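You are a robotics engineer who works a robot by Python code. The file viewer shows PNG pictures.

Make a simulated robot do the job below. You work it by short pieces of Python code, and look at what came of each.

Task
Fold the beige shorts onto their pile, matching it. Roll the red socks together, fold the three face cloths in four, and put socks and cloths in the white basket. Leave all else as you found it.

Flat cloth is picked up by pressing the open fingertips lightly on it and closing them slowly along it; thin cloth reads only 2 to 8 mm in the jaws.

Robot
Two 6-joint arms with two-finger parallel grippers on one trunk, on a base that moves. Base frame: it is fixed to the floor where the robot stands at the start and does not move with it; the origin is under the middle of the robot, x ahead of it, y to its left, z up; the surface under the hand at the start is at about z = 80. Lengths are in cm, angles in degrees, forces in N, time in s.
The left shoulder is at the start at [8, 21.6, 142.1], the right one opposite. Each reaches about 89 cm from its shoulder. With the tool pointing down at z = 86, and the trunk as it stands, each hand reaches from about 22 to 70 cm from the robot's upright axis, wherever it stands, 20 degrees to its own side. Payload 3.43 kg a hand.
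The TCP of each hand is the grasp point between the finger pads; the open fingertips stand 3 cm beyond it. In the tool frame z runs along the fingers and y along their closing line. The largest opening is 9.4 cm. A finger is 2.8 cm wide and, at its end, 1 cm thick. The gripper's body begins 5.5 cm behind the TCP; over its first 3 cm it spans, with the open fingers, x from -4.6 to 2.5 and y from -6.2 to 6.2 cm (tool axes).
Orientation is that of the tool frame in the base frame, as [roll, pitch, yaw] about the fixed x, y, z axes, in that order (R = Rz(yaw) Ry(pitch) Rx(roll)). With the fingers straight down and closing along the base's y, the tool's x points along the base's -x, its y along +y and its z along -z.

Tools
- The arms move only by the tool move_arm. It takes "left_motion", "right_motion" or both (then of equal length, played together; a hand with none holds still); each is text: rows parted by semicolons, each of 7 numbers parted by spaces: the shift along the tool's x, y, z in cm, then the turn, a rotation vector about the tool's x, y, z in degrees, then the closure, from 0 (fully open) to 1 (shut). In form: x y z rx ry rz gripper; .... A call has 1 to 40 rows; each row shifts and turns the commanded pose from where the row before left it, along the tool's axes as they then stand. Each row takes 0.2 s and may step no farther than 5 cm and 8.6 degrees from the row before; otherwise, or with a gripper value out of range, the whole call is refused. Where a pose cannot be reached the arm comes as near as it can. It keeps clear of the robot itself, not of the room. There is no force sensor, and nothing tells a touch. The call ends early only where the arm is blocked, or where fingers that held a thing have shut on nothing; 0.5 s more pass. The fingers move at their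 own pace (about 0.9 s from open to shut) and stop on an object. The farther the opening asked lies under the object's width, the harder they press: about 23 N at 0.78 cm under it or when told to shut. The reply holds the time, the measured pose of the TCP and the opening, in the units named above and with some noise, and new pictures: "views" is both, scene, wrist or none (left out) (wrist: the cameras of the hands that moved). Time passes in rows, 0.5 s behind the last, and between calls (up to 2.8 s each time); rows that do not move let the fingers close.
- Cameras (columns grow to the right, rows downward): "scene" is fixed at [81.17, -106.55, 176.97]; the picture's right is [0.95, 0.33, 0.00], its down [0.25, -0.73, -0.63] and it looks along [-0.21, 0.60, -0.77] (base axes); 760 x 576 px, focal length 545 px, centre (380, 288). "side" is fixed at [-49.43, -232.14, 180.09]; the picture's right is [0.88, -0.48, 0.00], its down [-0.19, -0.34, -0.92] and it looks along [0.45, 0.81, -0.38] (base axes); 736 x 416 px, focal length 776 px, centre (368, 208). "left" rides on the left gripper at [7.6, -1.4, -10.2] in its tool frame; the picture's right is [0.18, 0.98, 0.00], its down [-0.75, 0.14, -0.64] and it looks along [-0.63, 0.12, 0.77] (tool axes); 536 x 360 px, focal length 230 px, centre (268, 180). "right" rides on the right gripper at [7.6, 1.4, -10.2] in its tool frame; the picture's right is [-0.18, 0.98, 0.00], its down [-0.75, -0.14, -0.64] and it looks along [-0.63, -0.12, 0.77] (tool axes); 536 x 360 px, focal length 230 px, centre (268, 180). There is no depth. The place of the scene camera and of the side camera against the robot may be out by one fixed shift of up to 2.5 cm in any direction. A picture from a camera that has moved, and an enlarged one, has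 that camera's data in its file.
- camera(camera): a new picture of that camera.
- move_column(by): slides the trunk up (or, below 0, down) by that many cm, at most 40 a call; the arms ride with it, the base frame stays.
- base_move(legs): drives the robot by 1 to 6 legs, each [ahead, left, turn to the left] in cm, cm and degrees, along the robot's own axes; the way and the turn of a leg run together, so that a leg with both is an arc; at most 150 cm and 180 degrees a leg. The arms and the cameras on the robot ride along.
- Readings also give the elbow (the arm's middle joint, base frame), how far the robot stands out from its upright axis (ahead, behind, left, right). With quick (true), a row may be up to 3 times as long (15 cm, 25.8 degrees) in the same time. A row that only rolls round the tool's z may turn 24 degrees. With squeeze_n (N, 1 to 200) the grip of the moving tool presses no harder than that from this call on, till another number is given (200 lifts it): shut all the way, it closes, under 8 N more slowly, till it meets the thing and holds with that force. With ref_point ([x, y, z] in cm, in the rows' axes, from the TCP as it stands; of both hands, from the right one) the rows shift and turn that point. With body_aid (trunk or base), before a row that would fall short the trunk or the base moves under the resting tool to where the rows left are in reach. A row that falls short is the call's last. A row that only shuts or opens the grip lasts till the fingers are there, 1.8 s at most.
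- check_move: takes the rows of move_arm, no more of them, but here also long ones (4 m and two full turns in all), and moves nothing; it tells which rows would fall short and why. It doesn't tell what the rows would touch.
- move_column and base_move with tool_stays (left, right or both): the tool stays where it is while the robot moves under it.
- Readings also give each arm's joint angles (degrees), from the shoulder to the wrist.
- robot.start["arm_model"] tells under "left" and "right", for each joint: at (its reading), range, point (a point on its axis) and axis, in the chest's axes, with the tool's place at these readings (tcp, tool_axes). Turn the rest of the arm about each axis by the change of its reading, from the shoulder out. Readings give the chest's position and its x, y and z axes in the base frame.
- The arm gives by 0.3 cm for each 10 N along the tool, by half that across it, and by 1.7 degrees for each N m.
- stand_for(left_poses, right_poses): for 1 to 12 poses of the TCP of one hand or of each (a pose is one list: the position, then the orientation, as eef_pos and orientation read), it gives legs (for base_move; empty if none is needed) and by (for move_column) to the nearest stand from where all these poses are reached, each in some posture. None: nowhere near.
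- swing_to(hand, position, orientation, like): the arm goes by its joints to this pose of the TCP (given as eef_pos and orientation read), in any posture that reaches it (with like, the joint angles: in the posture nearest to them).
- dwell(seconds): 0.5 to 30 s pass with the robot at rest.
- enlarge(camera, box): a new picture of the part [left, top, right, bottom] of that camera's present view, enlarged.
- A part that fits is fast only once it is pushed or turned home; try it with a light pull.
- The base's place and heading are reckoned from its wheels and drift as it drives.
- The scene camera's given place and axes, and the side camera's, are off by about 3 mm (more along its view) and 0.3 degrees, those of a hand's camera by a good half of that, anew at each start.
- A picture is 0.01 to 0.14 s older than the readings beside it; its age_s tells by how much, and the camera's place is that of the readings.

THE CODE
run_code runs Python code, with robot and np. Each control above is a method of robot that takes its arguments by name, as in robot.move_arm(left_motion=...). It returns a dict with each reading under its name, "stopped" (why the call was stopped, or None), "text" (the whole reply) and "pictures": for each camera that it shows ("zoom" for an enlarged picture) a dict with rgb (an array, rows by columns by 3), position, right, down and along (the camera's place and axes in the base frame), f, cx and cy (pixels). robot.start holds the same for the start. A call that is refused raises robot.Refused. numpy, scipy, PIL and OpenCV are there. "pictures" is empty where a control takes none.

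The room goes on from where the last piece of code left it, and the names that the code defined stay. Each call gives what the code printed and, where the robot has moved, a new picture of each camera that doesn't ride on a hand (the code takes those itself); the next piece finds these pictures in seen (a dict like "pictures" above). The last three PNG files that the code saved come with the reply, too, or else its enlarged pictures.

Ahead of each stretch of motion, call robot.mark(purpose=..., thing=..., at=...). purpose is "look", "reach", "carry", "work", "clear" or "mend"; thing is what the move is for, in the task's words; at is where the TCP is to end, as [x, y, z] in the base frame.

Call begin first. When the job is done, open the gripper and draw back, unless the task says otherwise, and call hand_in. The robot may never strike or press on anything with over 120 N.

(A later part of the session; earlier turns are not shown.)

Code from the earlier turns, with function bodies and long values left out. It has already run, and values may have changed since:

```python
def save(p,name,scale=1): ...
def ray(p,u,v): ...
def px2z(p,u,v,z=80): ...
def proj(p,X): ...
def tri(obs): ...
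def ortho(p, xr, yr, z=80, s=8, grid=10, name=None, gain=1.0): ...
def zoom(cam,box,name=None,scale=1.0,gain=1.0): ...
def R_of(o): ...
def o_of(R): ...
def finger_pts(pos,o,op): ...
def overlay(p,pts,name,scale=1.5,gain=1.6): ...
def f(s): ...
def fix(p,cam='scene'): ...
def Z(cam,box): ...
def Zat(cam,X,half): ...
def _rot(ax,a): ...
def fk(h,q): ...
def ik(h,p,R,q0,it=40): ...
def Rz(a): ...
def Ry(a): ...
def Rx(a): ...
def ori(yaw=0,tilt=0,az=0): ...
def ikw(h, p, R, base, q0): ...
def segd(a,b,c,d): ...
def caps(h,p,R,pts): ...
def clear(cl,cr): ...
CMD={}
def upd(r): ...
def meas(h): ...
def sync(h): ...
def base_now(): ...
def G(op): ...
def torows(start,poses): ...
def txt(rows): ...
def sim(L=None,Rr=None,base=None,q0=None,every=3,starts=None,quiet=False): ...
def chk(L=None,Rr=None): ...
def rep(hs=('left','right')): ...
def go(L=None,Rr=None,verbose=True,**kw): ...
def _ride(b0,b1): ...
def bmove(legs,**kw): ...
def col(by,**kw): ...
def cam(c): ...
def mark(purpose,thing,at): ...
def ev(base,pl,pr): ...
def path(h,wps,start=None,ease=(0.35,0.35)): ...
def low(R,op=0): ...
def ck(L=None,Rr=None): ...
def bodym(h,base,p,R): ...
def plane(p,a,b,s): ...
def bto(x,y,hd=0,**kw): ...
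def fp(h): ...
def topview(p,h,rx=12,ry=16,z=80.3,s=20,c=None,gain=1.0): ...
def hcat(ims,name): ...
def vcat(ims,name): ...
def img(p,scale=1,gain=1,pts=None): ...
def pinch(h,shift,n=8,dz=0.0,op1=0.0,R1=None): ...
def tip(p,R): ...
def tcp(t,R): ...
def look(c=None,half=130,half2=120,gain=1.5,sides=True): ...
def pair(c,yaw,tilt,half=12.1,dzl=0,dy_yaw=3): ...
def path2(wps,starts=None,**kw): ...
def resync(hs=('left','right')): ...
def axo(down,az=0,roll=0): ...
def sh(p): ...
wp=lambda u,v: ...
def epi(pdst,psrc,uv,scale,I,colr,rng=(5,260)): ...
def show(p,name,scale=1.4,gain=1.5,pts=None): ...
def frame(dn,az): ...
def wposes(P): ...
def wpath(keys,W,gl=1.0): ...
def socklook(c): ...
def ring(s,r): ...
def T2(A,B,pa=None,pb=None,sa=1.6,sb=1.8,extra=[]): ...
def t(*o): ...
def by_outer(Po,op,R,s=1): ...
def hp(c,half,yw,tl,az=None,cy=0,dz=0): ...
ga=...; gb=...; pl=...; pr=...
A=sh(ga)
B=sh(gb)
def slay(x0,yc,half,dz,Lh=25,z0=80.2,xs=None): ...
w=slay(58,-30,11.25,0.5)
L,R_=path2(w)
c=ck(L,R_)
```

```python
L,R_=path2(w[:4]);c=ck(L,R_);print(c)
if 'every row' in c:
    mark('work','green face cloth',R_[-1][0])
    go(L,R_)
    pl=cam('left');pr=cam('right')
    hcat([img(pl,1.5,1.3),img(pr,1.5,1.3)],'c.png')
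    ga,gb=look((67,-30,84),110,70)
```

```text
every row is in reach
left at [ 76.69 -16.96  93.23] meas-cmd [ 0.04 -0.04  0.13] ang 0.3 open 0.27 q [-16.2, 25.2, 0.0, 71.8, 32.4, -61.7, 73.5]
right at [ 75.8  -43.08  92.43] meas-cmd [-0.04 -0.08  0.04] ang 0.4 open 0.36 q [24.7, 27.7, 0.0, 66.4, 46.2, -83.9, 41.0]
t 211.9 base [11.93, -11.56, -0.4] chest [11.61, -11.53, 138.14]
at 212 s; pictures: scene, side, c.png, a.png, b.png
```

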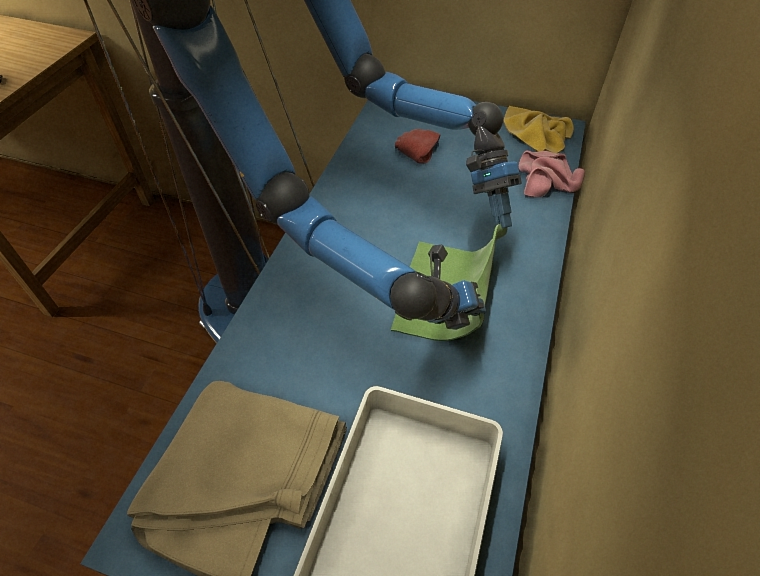

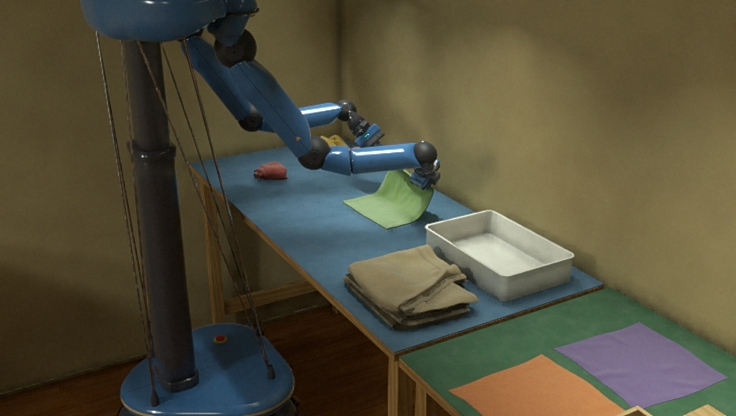

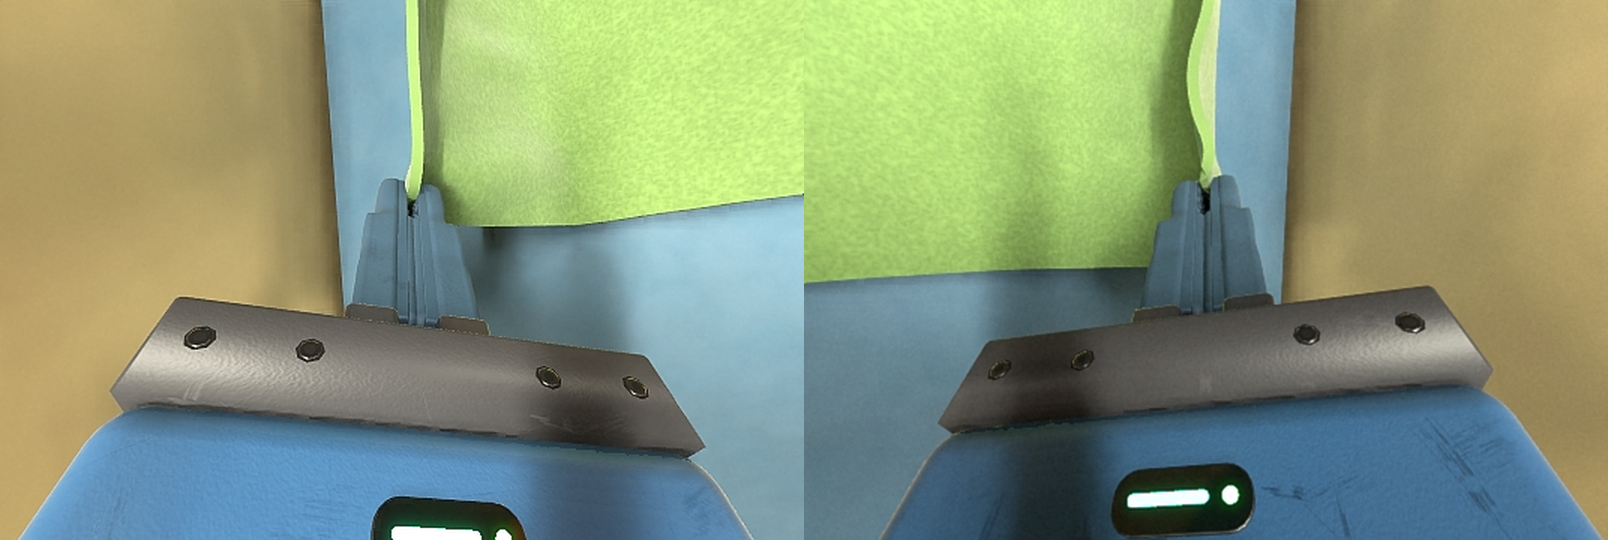

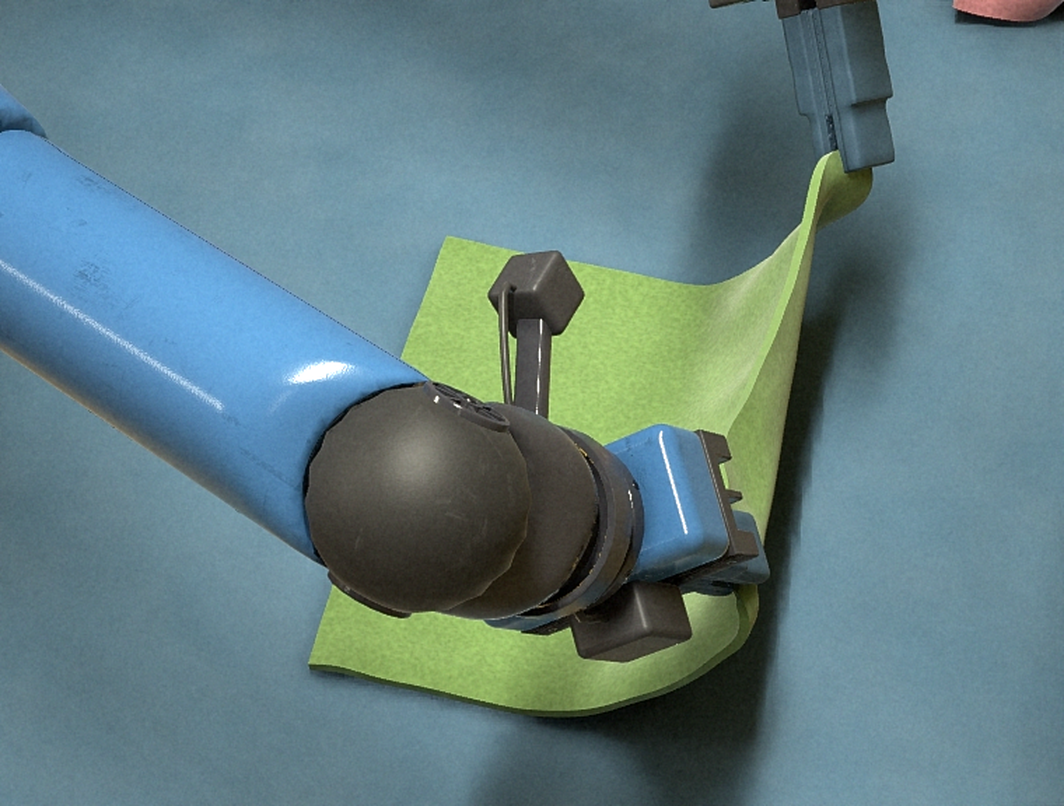

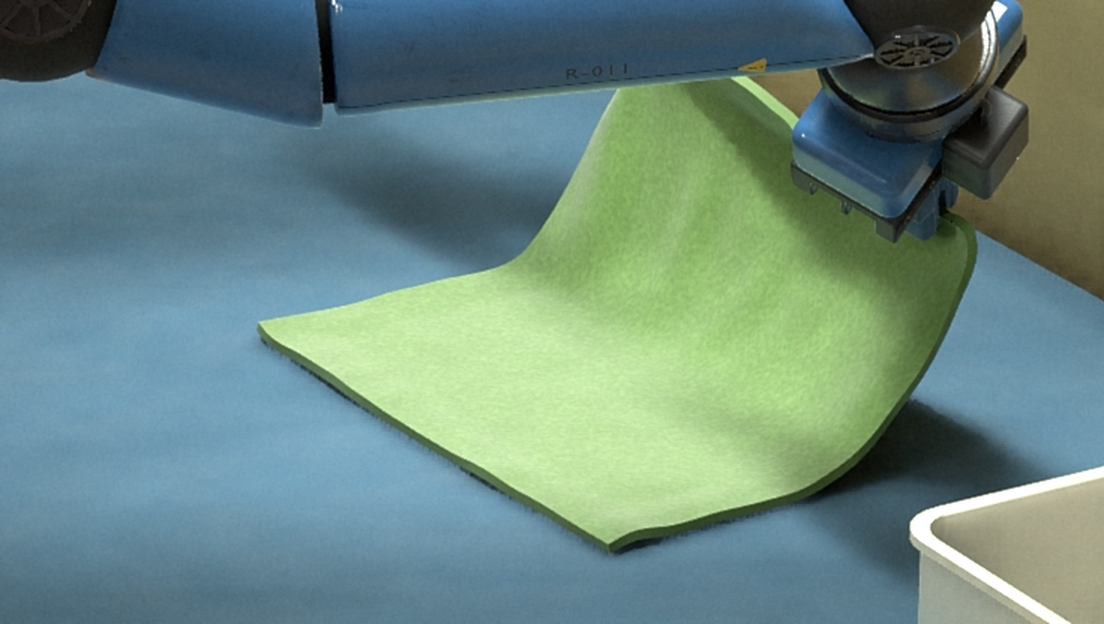

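```python
A=sh(ga);B=sh(gb)
print('BL',t((A,1.4,447,236),(B,1.5,258,323)),px2z(A,447/1.4,236/1.4,80.5))
print('BR',t((A,1.4,309,662),(B,1.5,609,543)),px2z(A,309/1.4,662/1.4,80.6))
print('left edge by wrist',[np.round(px2z(pl,u/1.5,v/1.5,80.5),2) for u,v in ((800,195),(700,208),(600,222))])
print('right edge by wrist',[np.round(px2z(pr,u/1.5,v/1.5,80.5),2) for u,v in ((2,282),(100,275),(200,269))])
print('left edge by scene',[np.round(px2z(A,u/1.4,v/1.4,80.5),2) for u,v in ((447,236),(600,267),(700,284))])
print('right edge by scene',[np.round(px2z(A,u/1.4,v/1.4,80.5),2) for u,v in ((309,662),(420,688),(530,708))])
print('tips',tip(*meas('left')[:2]),tip(*meas('right')[:2]))
za=Z('left',[210,60,350,170]);zb=Z('right',[200,60,340,170]);hcat([img(za,1.3,1.1),img(zb,1.3,1.1)],'c.png')
show(A,'a.png',1.4,1.5,np.vstack([fp('left'),fp('right')]))
```

```text
BL (array([ 59.1 , -18.32,  80.61]), array([0.13, 0.13])) [ 59.16111752 -18.36192707  80.5       ]
BR (array([ 60.74, -45.22,  80.56]), array([0.08, 0.08])) [ 60.80121516 -45.32350538  80.6       ]
left edge by wrist [array([ 63.03, -18.29,  80.5 ]), array([ 66.52, -18.19,  80.5 ]), array([ 71.  , -17.99,  80.5 ])]
right edge by wrist [array([ 62.4 , -44.81,  80.5 ]), array([ 65.72, -44.59,  80.5 ]), array([ 70.05, -44.38,  80.5 ])]
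left edge by scene [array([ 59.16, -18.36,  80.5 ]), array([ 66.94, -17.94,  80.5 ]), array([ 71.89, -17.45,  80.5 ])]
right edge by scene [array([ 60.78, -45.26,  80.5 ]), array([ 65.78, -44.99,  80.5 ]), array([ 70.59, -44.43,  80.5 ])]
tips [ 77.90543725 -18.7954818   91.19193257] [ 77.12982814 -41.32498855  90.39247897]
at 212 s; pictures: c.png, a.png
```

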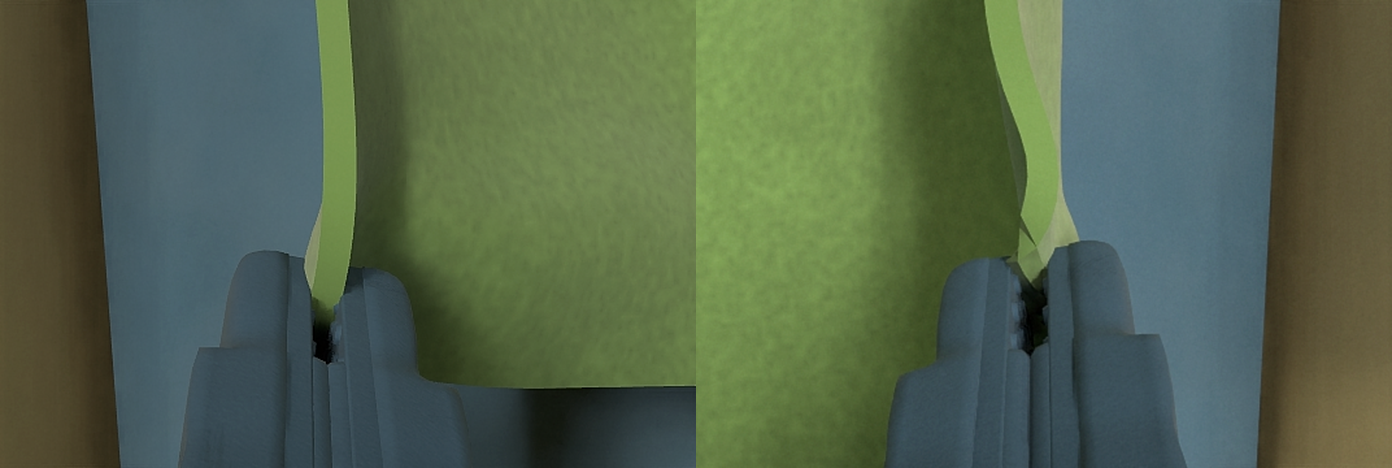

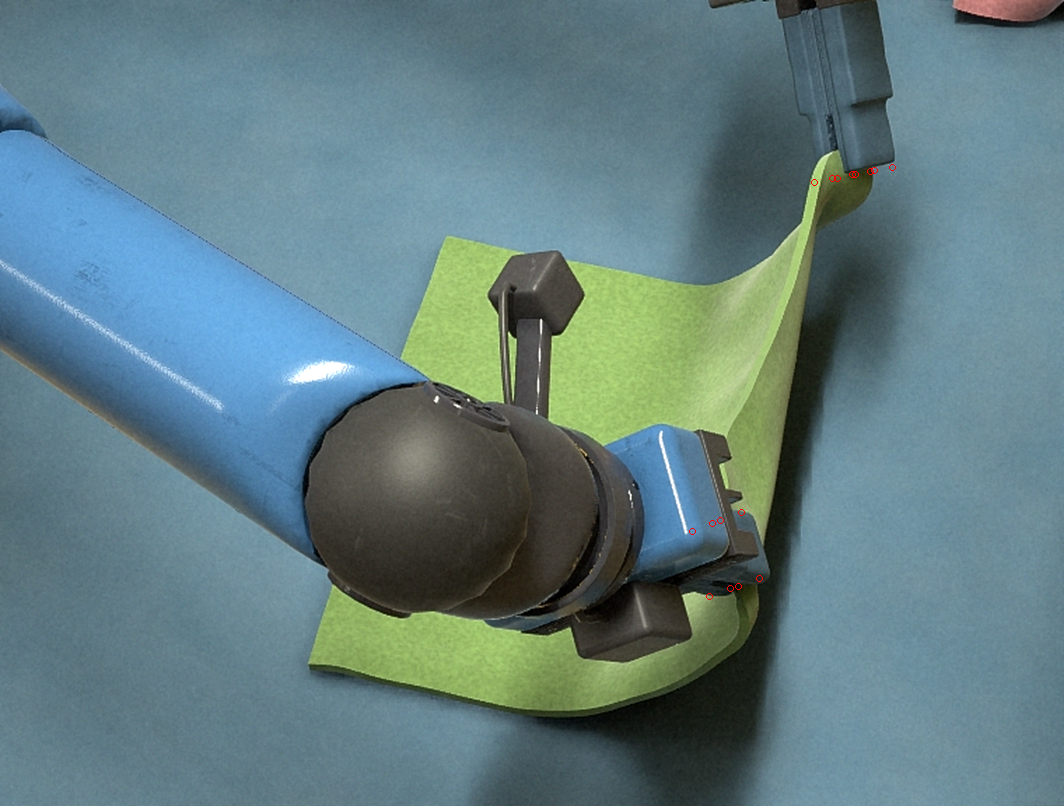

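```python
def hp2(tl_,tr_,yw,tl,az,cy=0):
    Rl=Rz(cy)@ori(yw,tl,-az);Rr=Rz(cy)@ori(-yw,tl,az)
    return [(tcp(tl_,Rl),Rl),(tcp(tr_,Rr),Rr)]
FL=np.array([60.5,-19.7,82.0]);FR=np.array([62.6,-42.3,82.0]);ex=Rz(3.5)[:,0]
w=[(hp2(np.array([71.8,-19.0,91.8]),np.array([72.3,-41.6,91.4]),62,47,50,1),1,3),
   (hp2(FL+6.5*ex+[0,0,7],FR+6*ex+[0,0,7],57,45,47,3),1,3),
   (hp2(FL+1.2*ex+[0,0,1.8],FR+1.2*ex+[0,0,1.8],52,43,45,3.5),1,4)]
L,R_=path2(w);c=ck(L,R_);print(c)
if 'every row' in c:
    mark('work','green face cloth',R_[-1][0])
    go(L,R_)
    pl=cam('left');pr=cam('right')
    hcat([img(pl,1.5,1.3),img(pr,1.5,1.3)],'c.png')
    ga,gb=look((65,-31,82),100,62)
```

```text
every row is in reach
left at [ 60.2  -18.33  86.02] meas-cmd [ 0.03 -0.06  0.03] ang 0.3 open 0.27 q [-32.1, -0.3, 0.0, 95.3, 8.0, -52.5, 85.6]
right at [ 62.45 -43.86  86.01] meas-cmd [ 0.01 -0.1   0.02] ang 0.2 open 0.36 q [31.9, 6.6, 0.0, 87.3, 42.3, -86.6, 16.6]
t 214.7 base [11.93, -11.56, -0.4] chest [11.65, -11.53, 138.14]
at 215 s; pictures: scene, side, c.png, a.png, b.png
```

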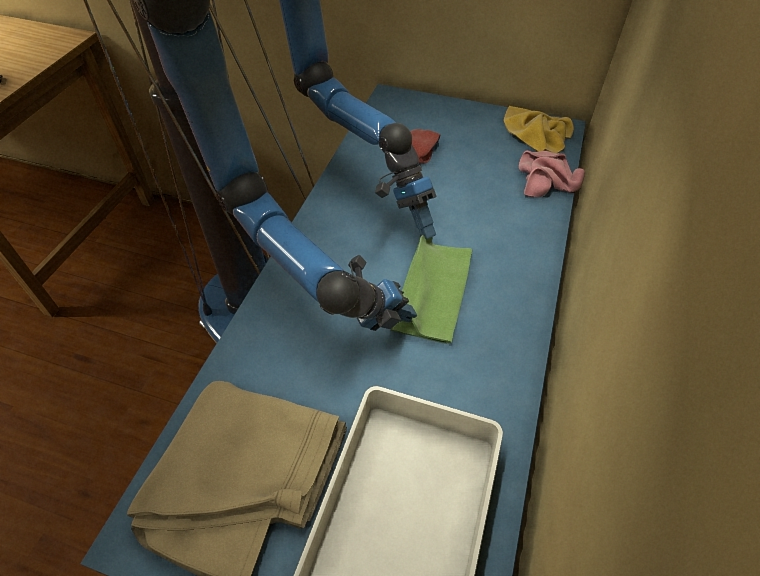

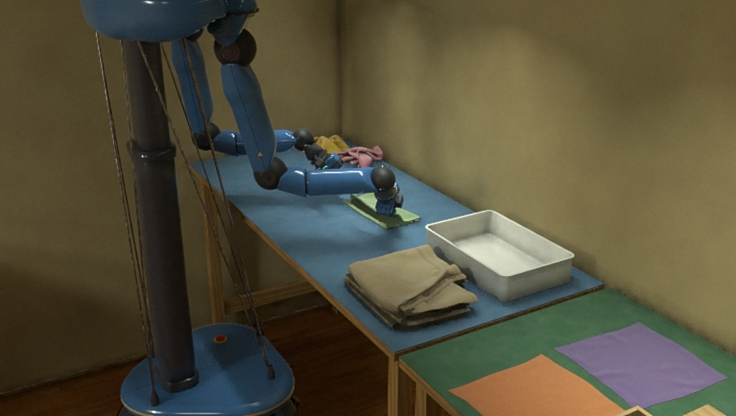

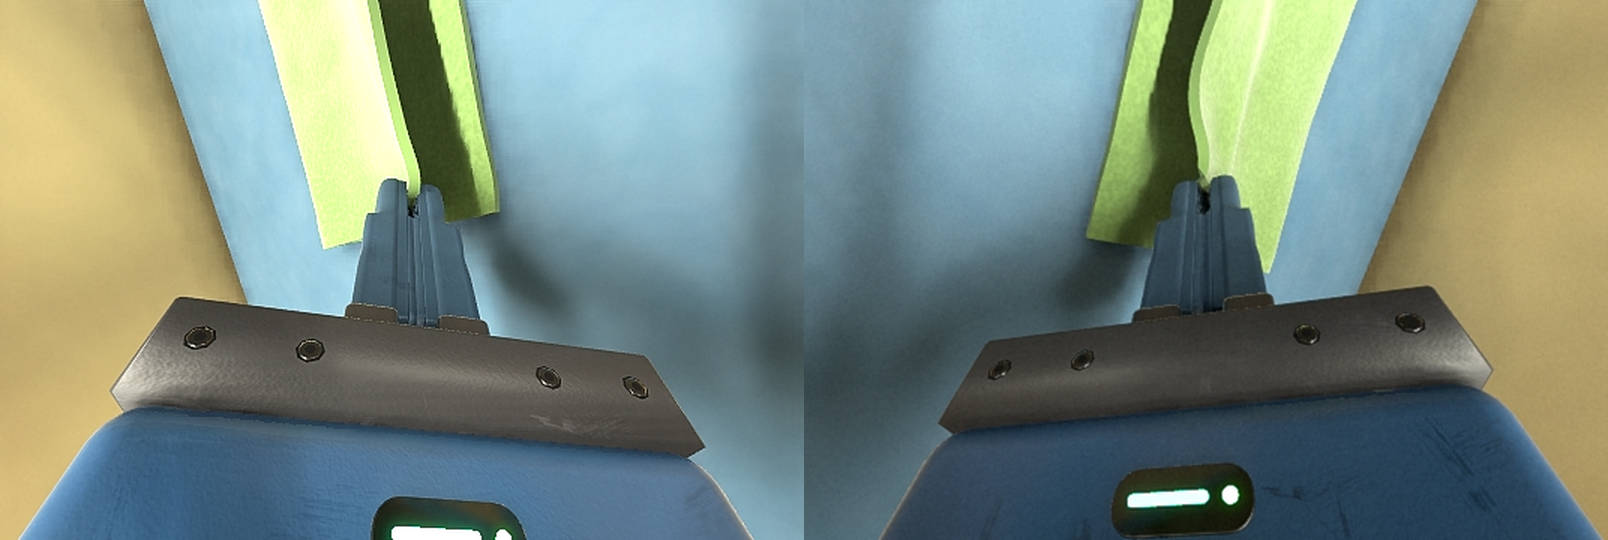

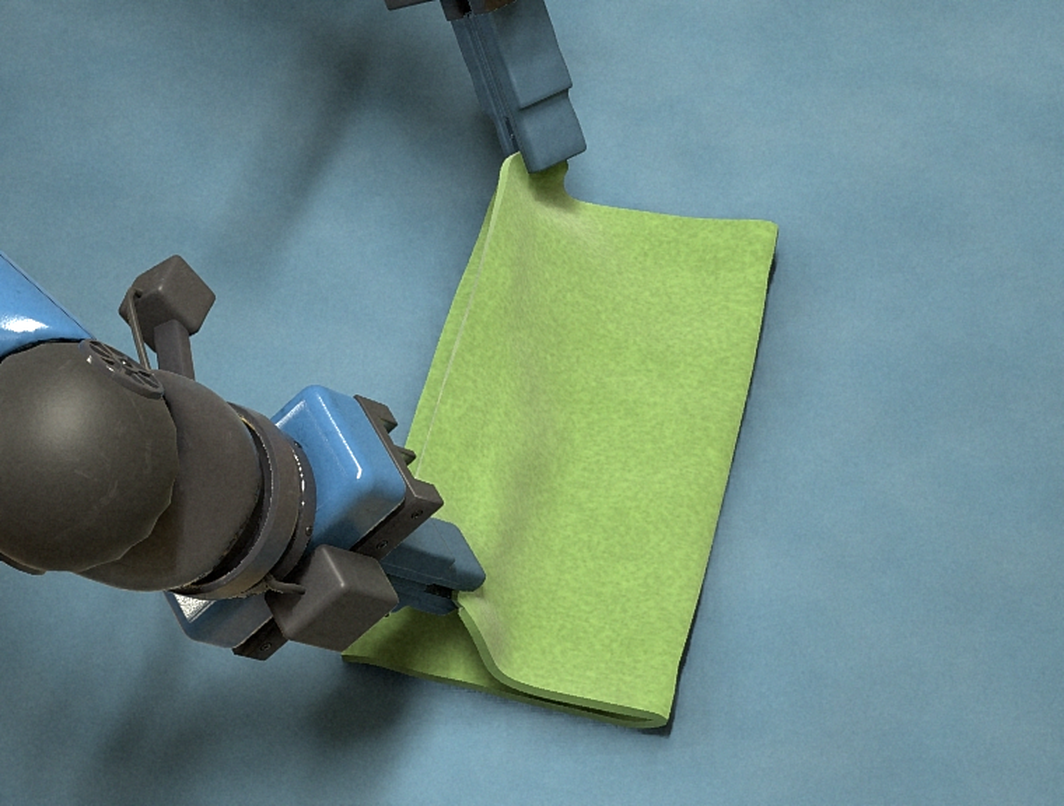

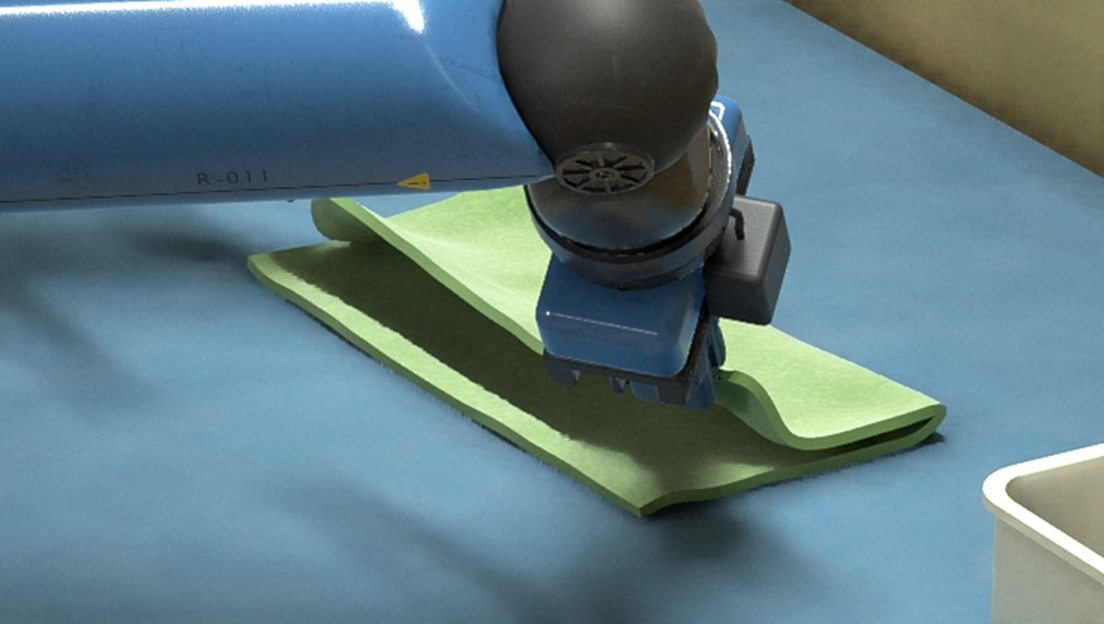

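```python
A=sh(ga);B=sh(gb)
print('foldR',t((A,1.4,668,716),(B,1.5,945,408)))
print('foldL',px2z(A,777/1.4,223/1.4,81.4),t((A,1.4,777,223),(pl,1.5,324,248)))
print('BR',t((A,1.4,342,655),(B,1.5,642,510),(pr,1.5,284,237)))
print('BL',t((B,1.5,248,259),(pl,1.5,497,210)))
```

```text
foldR (array([ 73.68, -44.38,  81.25]), array([0.1, 0.1]))
foldL [ 71.84058669 -17.42361756  81.4       ] (array([ 71.8 , -17.98,  81.68]), array([0.22, 0.22]))
BR (array([ 60.65, -45.11,  80.32]), array([0.13, 0.11, 0.09]))
BL (array([ 58.81, -18.73,  80.83]), array([0.03, 0.03]))
at 215 s; pictures: none, as the robot has not moved
```

```python
pa=Zat('scene',(85,17,83),63);show(pa,'a.png',1.6,1.5)
pb=Zat('side',(85,17,83),62);show(pb,'b.png',1.6,1.6)
```

```text
at 215 s; pictures: a.png, b.png
```

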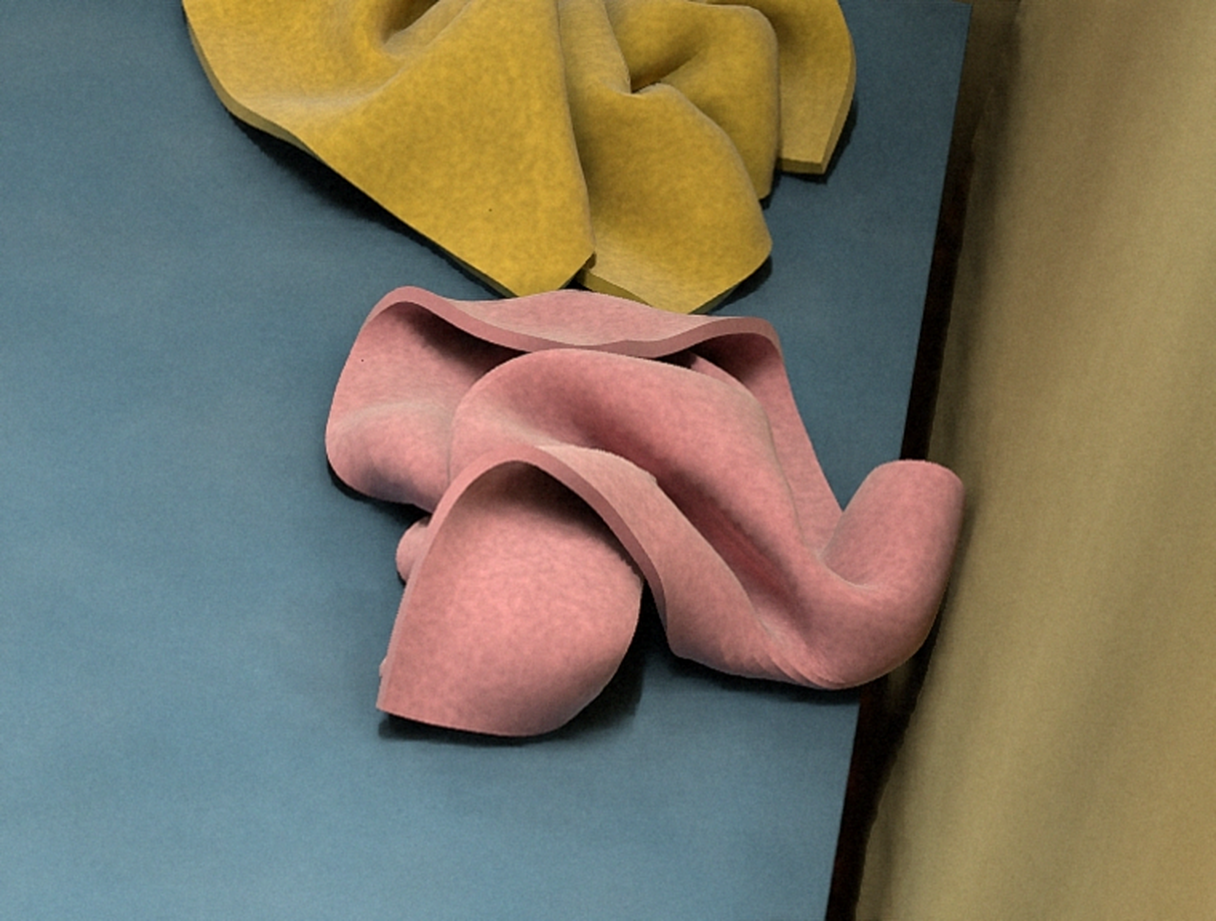

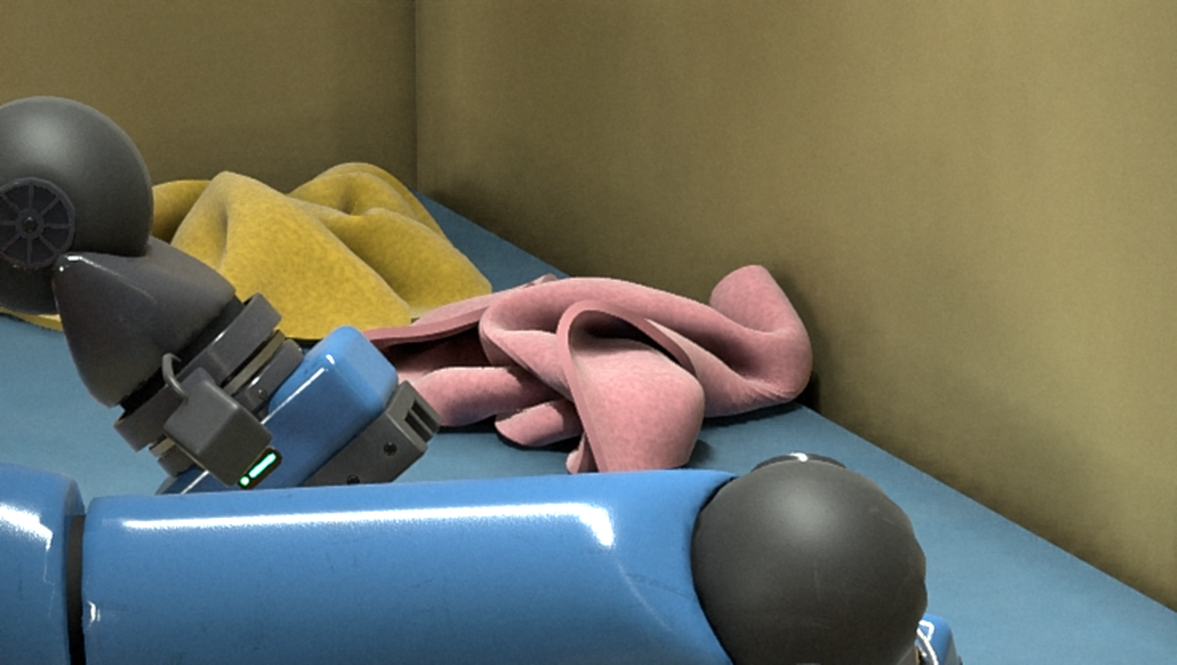

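```python
ey=Rz(3.5)[:,1];up=np.array([0,0,1.])
FL=np.array([60.4,-19.8,82.0]);FR=np.array([62.6,-42.3,82.0])
Rl=Rz(3.5)@ori(50,42,-45);Rr=Rz(3.5)@ori(-50,42,45)
dl=(-ex+ey)/2**.5;dr=(-ex-ey)/2**.5
def rel(F,R,d):
    return [(tcp(F+up*.6+ex*.4,R),R,1),(tcp(F,R),R,1),(tcp(F,R),R,G(0.9)),(tcp(F+up*.15,R),R,G(1.8)),(tcp(F+d*.5+up*.25,R),R,G(2.2)),(tcp(F+d*1.8+up*.3,R),R,G(2.2)),(tcp(F+d*3.6+up*.6,R),R,G(2.2))]
L=rel(FL,Rl,dl);R_=rel(FR,Rr,dr)
RP=Rz(3.5)@Rx(-7)@ori(0,0,0)
RH=ori(5,20,0)
L+=path('left',[(tcp(FL+dl*7+up*5,Rl),Rl,G(3),3),(tcp((74,3,92),RH),RH,G(4.4),11)],L[-1])
R_+=path('right',[(tcp(FR+dr*5+up*5,Rr),Rr,G(3),3),(tcp((64.5,-24,88.5),RP),Rz(-5)@RP,G(5),8),(tcp((65.3,-20,85),RP),RP,G(5.2),3)],R_[-1])
c=ck(L,R_);print(c);sim(L,R_)
```

```text
every row is in reach
 0 |l p[59, -18, 85] q[-33, -1, 94, 7, -52, 85] ez102 dq1 |r p[62, -44, 85] q[32, 6, 87, 41, -86, 13] ez102 dq3 clr18
 3 |l p[59, -18, 84] q[-34, -1, 94, 7, -51, 85] ez102 dq0 |r p[61, -44, 84] q[32, 5, 86, 42, -85, 13] ez102 dq0 clr18
 6 |l p[56, -16, 85] q[-33, -7, 101, 7, -52, 84] ez102 dq3 |r p[59, -46, 85] q[38, 4, 88, 42, -90, 9] ez102 dq3 clr21
 9 |l p[54, -14, 89] q[-32, -12, 113, 7, -60, 84] ez102 dq4 |r p[58, -48, 89] q[40, 4, 96, 42, -97, 13] ez102 dq2 clr20
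12 |l p[57, -10, 91] q[-23, -6, 115, 9, -76, 64] ez102 dq7 |r p[60, -41, 91] q[23, 6, 103, 24, -103, 13] ez102 dq8 clr23
15 |l p[64, -4, 93] q[-14, 5, 108, 8, -88, 42] ez102 dq7 |r p[63, -29, 91] q[-3, 12, 99, 5, -107, 17] ez104 dq8 clr15
18 |l p[70, 1, 94] q[-9, 16, 97, 2, -92, 23] ez104 dq6 |r p[65, -22, 91] q[-17, 20, 87, -7, -109, 15] ez105 dq3 clr10
20 |l p[73, 3, 95] q[-8, 20, 92, -3, -93, 13] ez105 dq5 |r p[65, -20, 88] q[-20, 21, 80, -7, -103, 14] ez106 dq3 clr10
left rows 21 max step 3.2 cm 5.5 deg; right rows 21 max step 4.3 cm 8.2 deg; worst ik 0.01, min clearance 9.9
at 215 s; pictures: scene, side
```

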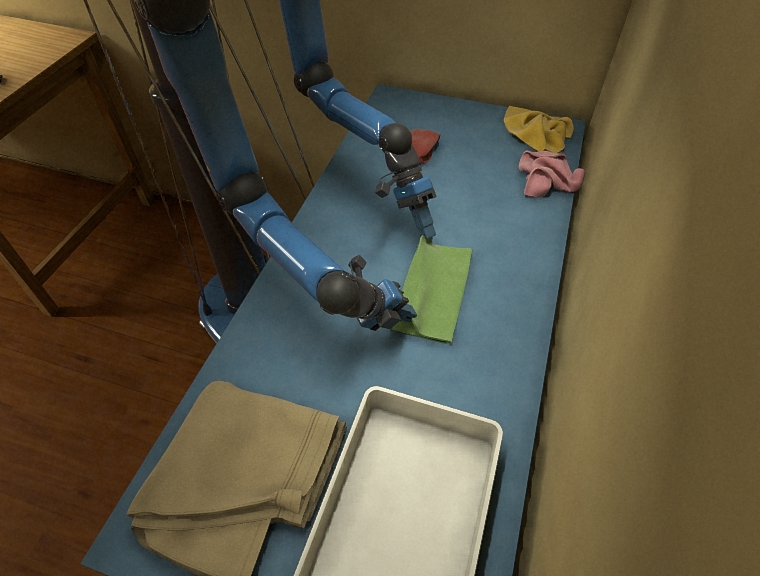

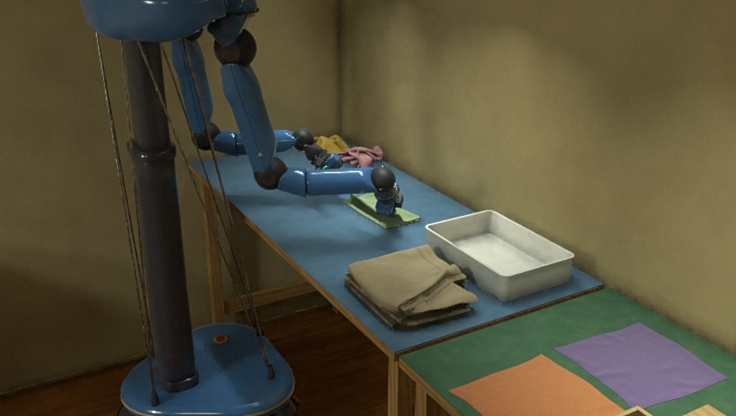

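```python
mark('work','green face cloth',R_[1][0])
go(L[:7],R_[:7])
mark('reach','green face cloth',R_[-1][0])
go(L[7:],R_[7:])
pl=cam('left');pr=cam('right')
hcat([img(pl,1.5,1.3),img(pr,1.5,1.3)],'c.png')
ga,gb=look((65,-31,82),100,62)
```

```text
left at [ 56.25 -16.12  84.9 ] meas-cmd [ 0.05 -0.04  0.07] ang 0.2 open 2.21 q [-32.6, -6.9, 0.0, 100.8, 7.4, -52.2, 84.0]
right at [ 58.95 -46.65  84.79] meas-cmd [ 0.07 -0.15 -0.04] ang 0.1 open 2.2 q [37.9, 4.7, 0.0, 87.9, 42.0, -89.6, 9.2]
t 217.4 base [11.92, -11.56, -0.4] chest [11.68, -11.54, 138.14]
left at [73.01  2.95 94.89] meas-cmd [ 0.04 -0.05  0.07] ang 0.3 open 4.41 q [-8.4, 20.5, 0.0, 92.0, -3.1, -92.9, 13.1]
right at [ 65.27 -19.74  87.94] meas-cmd [-0.01 -0.1  -0.04] ang 0.2 open 5.1 q [-19.5, 20.8, 0.0, 80.7, -7.0, -103.1, 14.3]
t 220.9 base [11.92, -11.56, -0.4] chest [11.62, -11.54, 138.14]
at 221 s; pictures: scene, side, c.png, a.png, b.png
```

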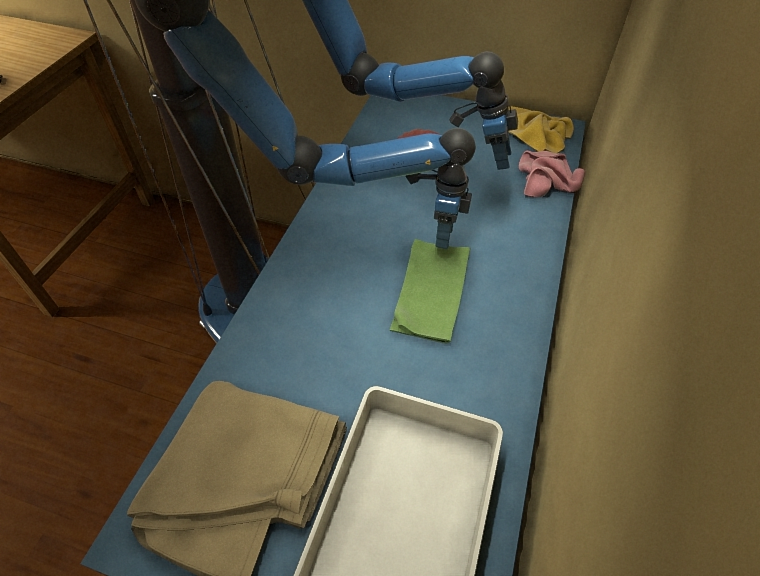

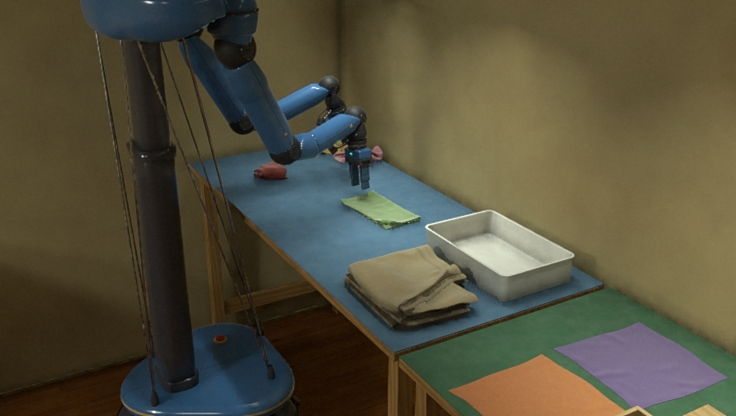

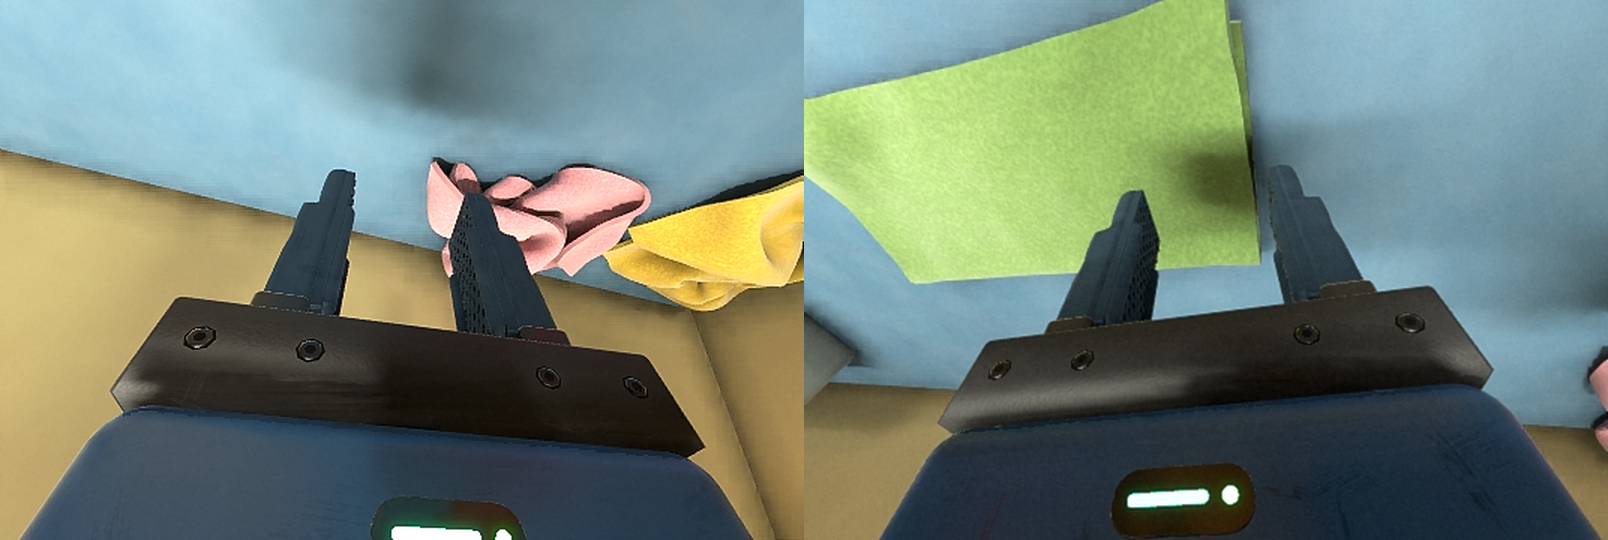

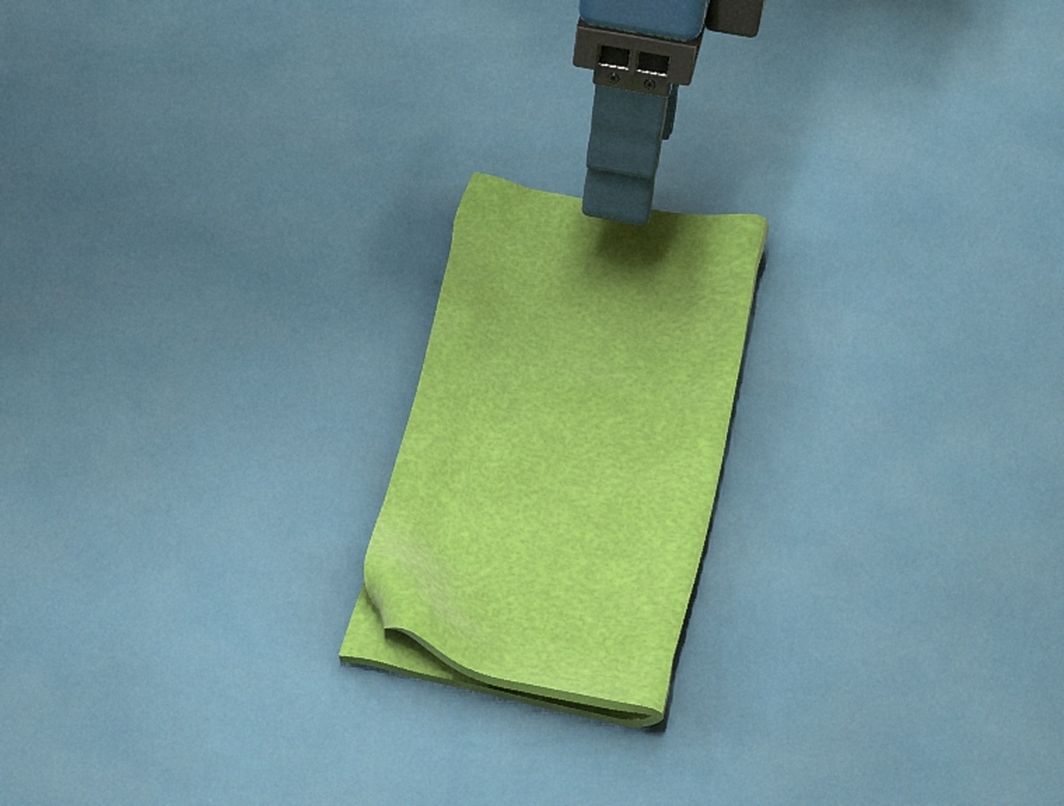

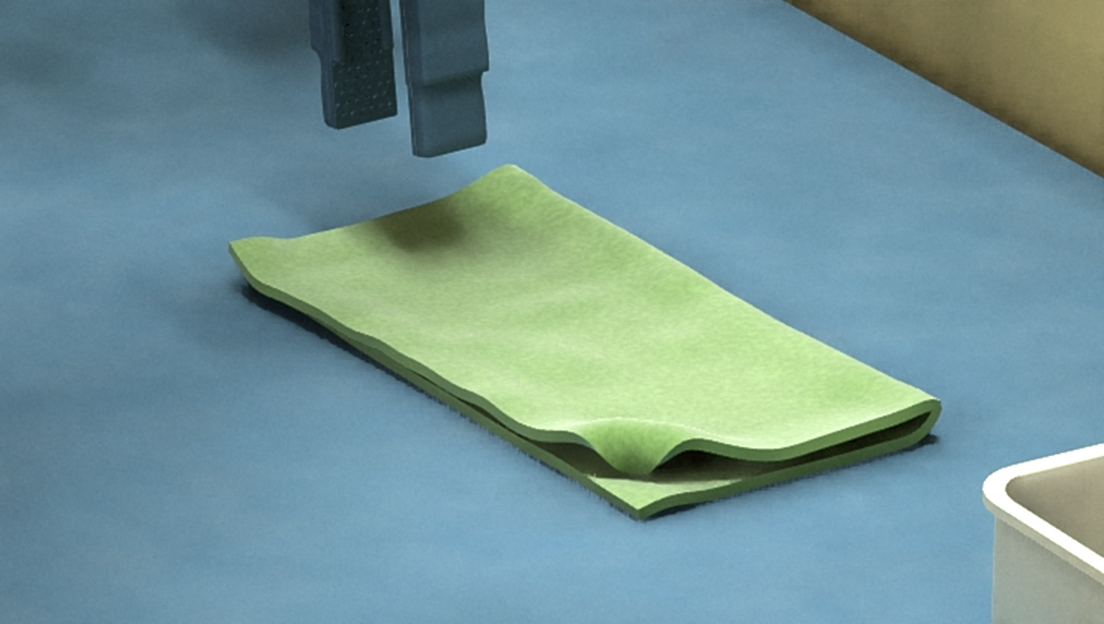

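```python
A=sh(ga);B=sh(gb)
print('left edge',[np.round(px2z(pr,(u-804)/1.5,v/1.5,z),2) for u,v,z in ((1228,10,81.2),(1240,90,81),(1250,180,81),(1260,263,81.6),(1243,22,80.5),(1251,120,80.5))])
print('far right',t((A,1.4,663,712),(B,1.5,940,402),(pr,1.5,110,283)))
print('near right',t((A,1.4,340,655),(B,1.5,640,510)))
topview(pr,'right',10,12,80.9,30,c=np.array([65,-22,0])).save('a.png')
```

```text
left edge [array([ 58.62, -18.78,  81.2 ]), array([ 61.54, -18.5 ,  81.  ]), array([ 65.92, -18.24,  81.  ]), array([ 71.13, -17.84,  81.6 ]), array([ 59.13, -18.26,  80.5 ]), array([ 63.03, -18.09,  80.5 ])]
far right (array([ 73.21, -44.54,  81.45]), array([0.33, 0.23, 0.47]))
near right (array([ 60.55, -45.32,  80.49]), array([0.08, 0.08]))
at 221 s; pictures: a.png
```

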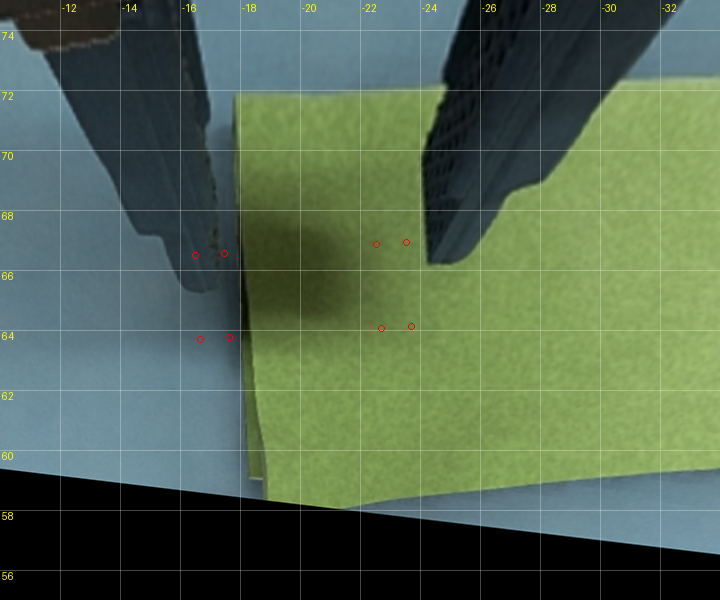

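```python
tp=np.array([65.3,-19.85,80.33])
R_=path('right',[(tcp(tp,RP),RP,G(5.2),4)])
c=ck(None,R_);print(c)
mark('reach','green face cloth',R_[-1][0])
go(None,R_)
mark('work','green face cloth',R_[-1][0]-2.0*ey)
go(None,pinch('right',-2.0*ey,8,dz=0.0))
pr=cam('right');show(pr,'c.png',2,1.2)
ga,gb=look((65,-25,82),70,62)
```

```text
every row is in reach
right at [ 65.34 -19.6   83.45] meas-cmd [ 0.06 -0.11  0.14] ang 0.3 open 5.08 q [-19.6, 21.0, 0.0, 72.3, -6.8, -94.9, 15.4]
t 222.1 base [11.93, -11.56, -0.4] chest [11.55, -11.53, 138.15]
right at [ 65.5  -21.45  83.56] meas-cmd [0.1  0.03 0.25] ang 0.3 open 0.97 q [-17.5, 20.1, 0.0, 73.8, -6.9, -95.3, 13.2]
t 224.5 base [11.93, -11.56, -0.4] chest [11.58, -11.49, 138.14]
at 225 s; pictures: scene, side, c.png, a.png, b.png
```

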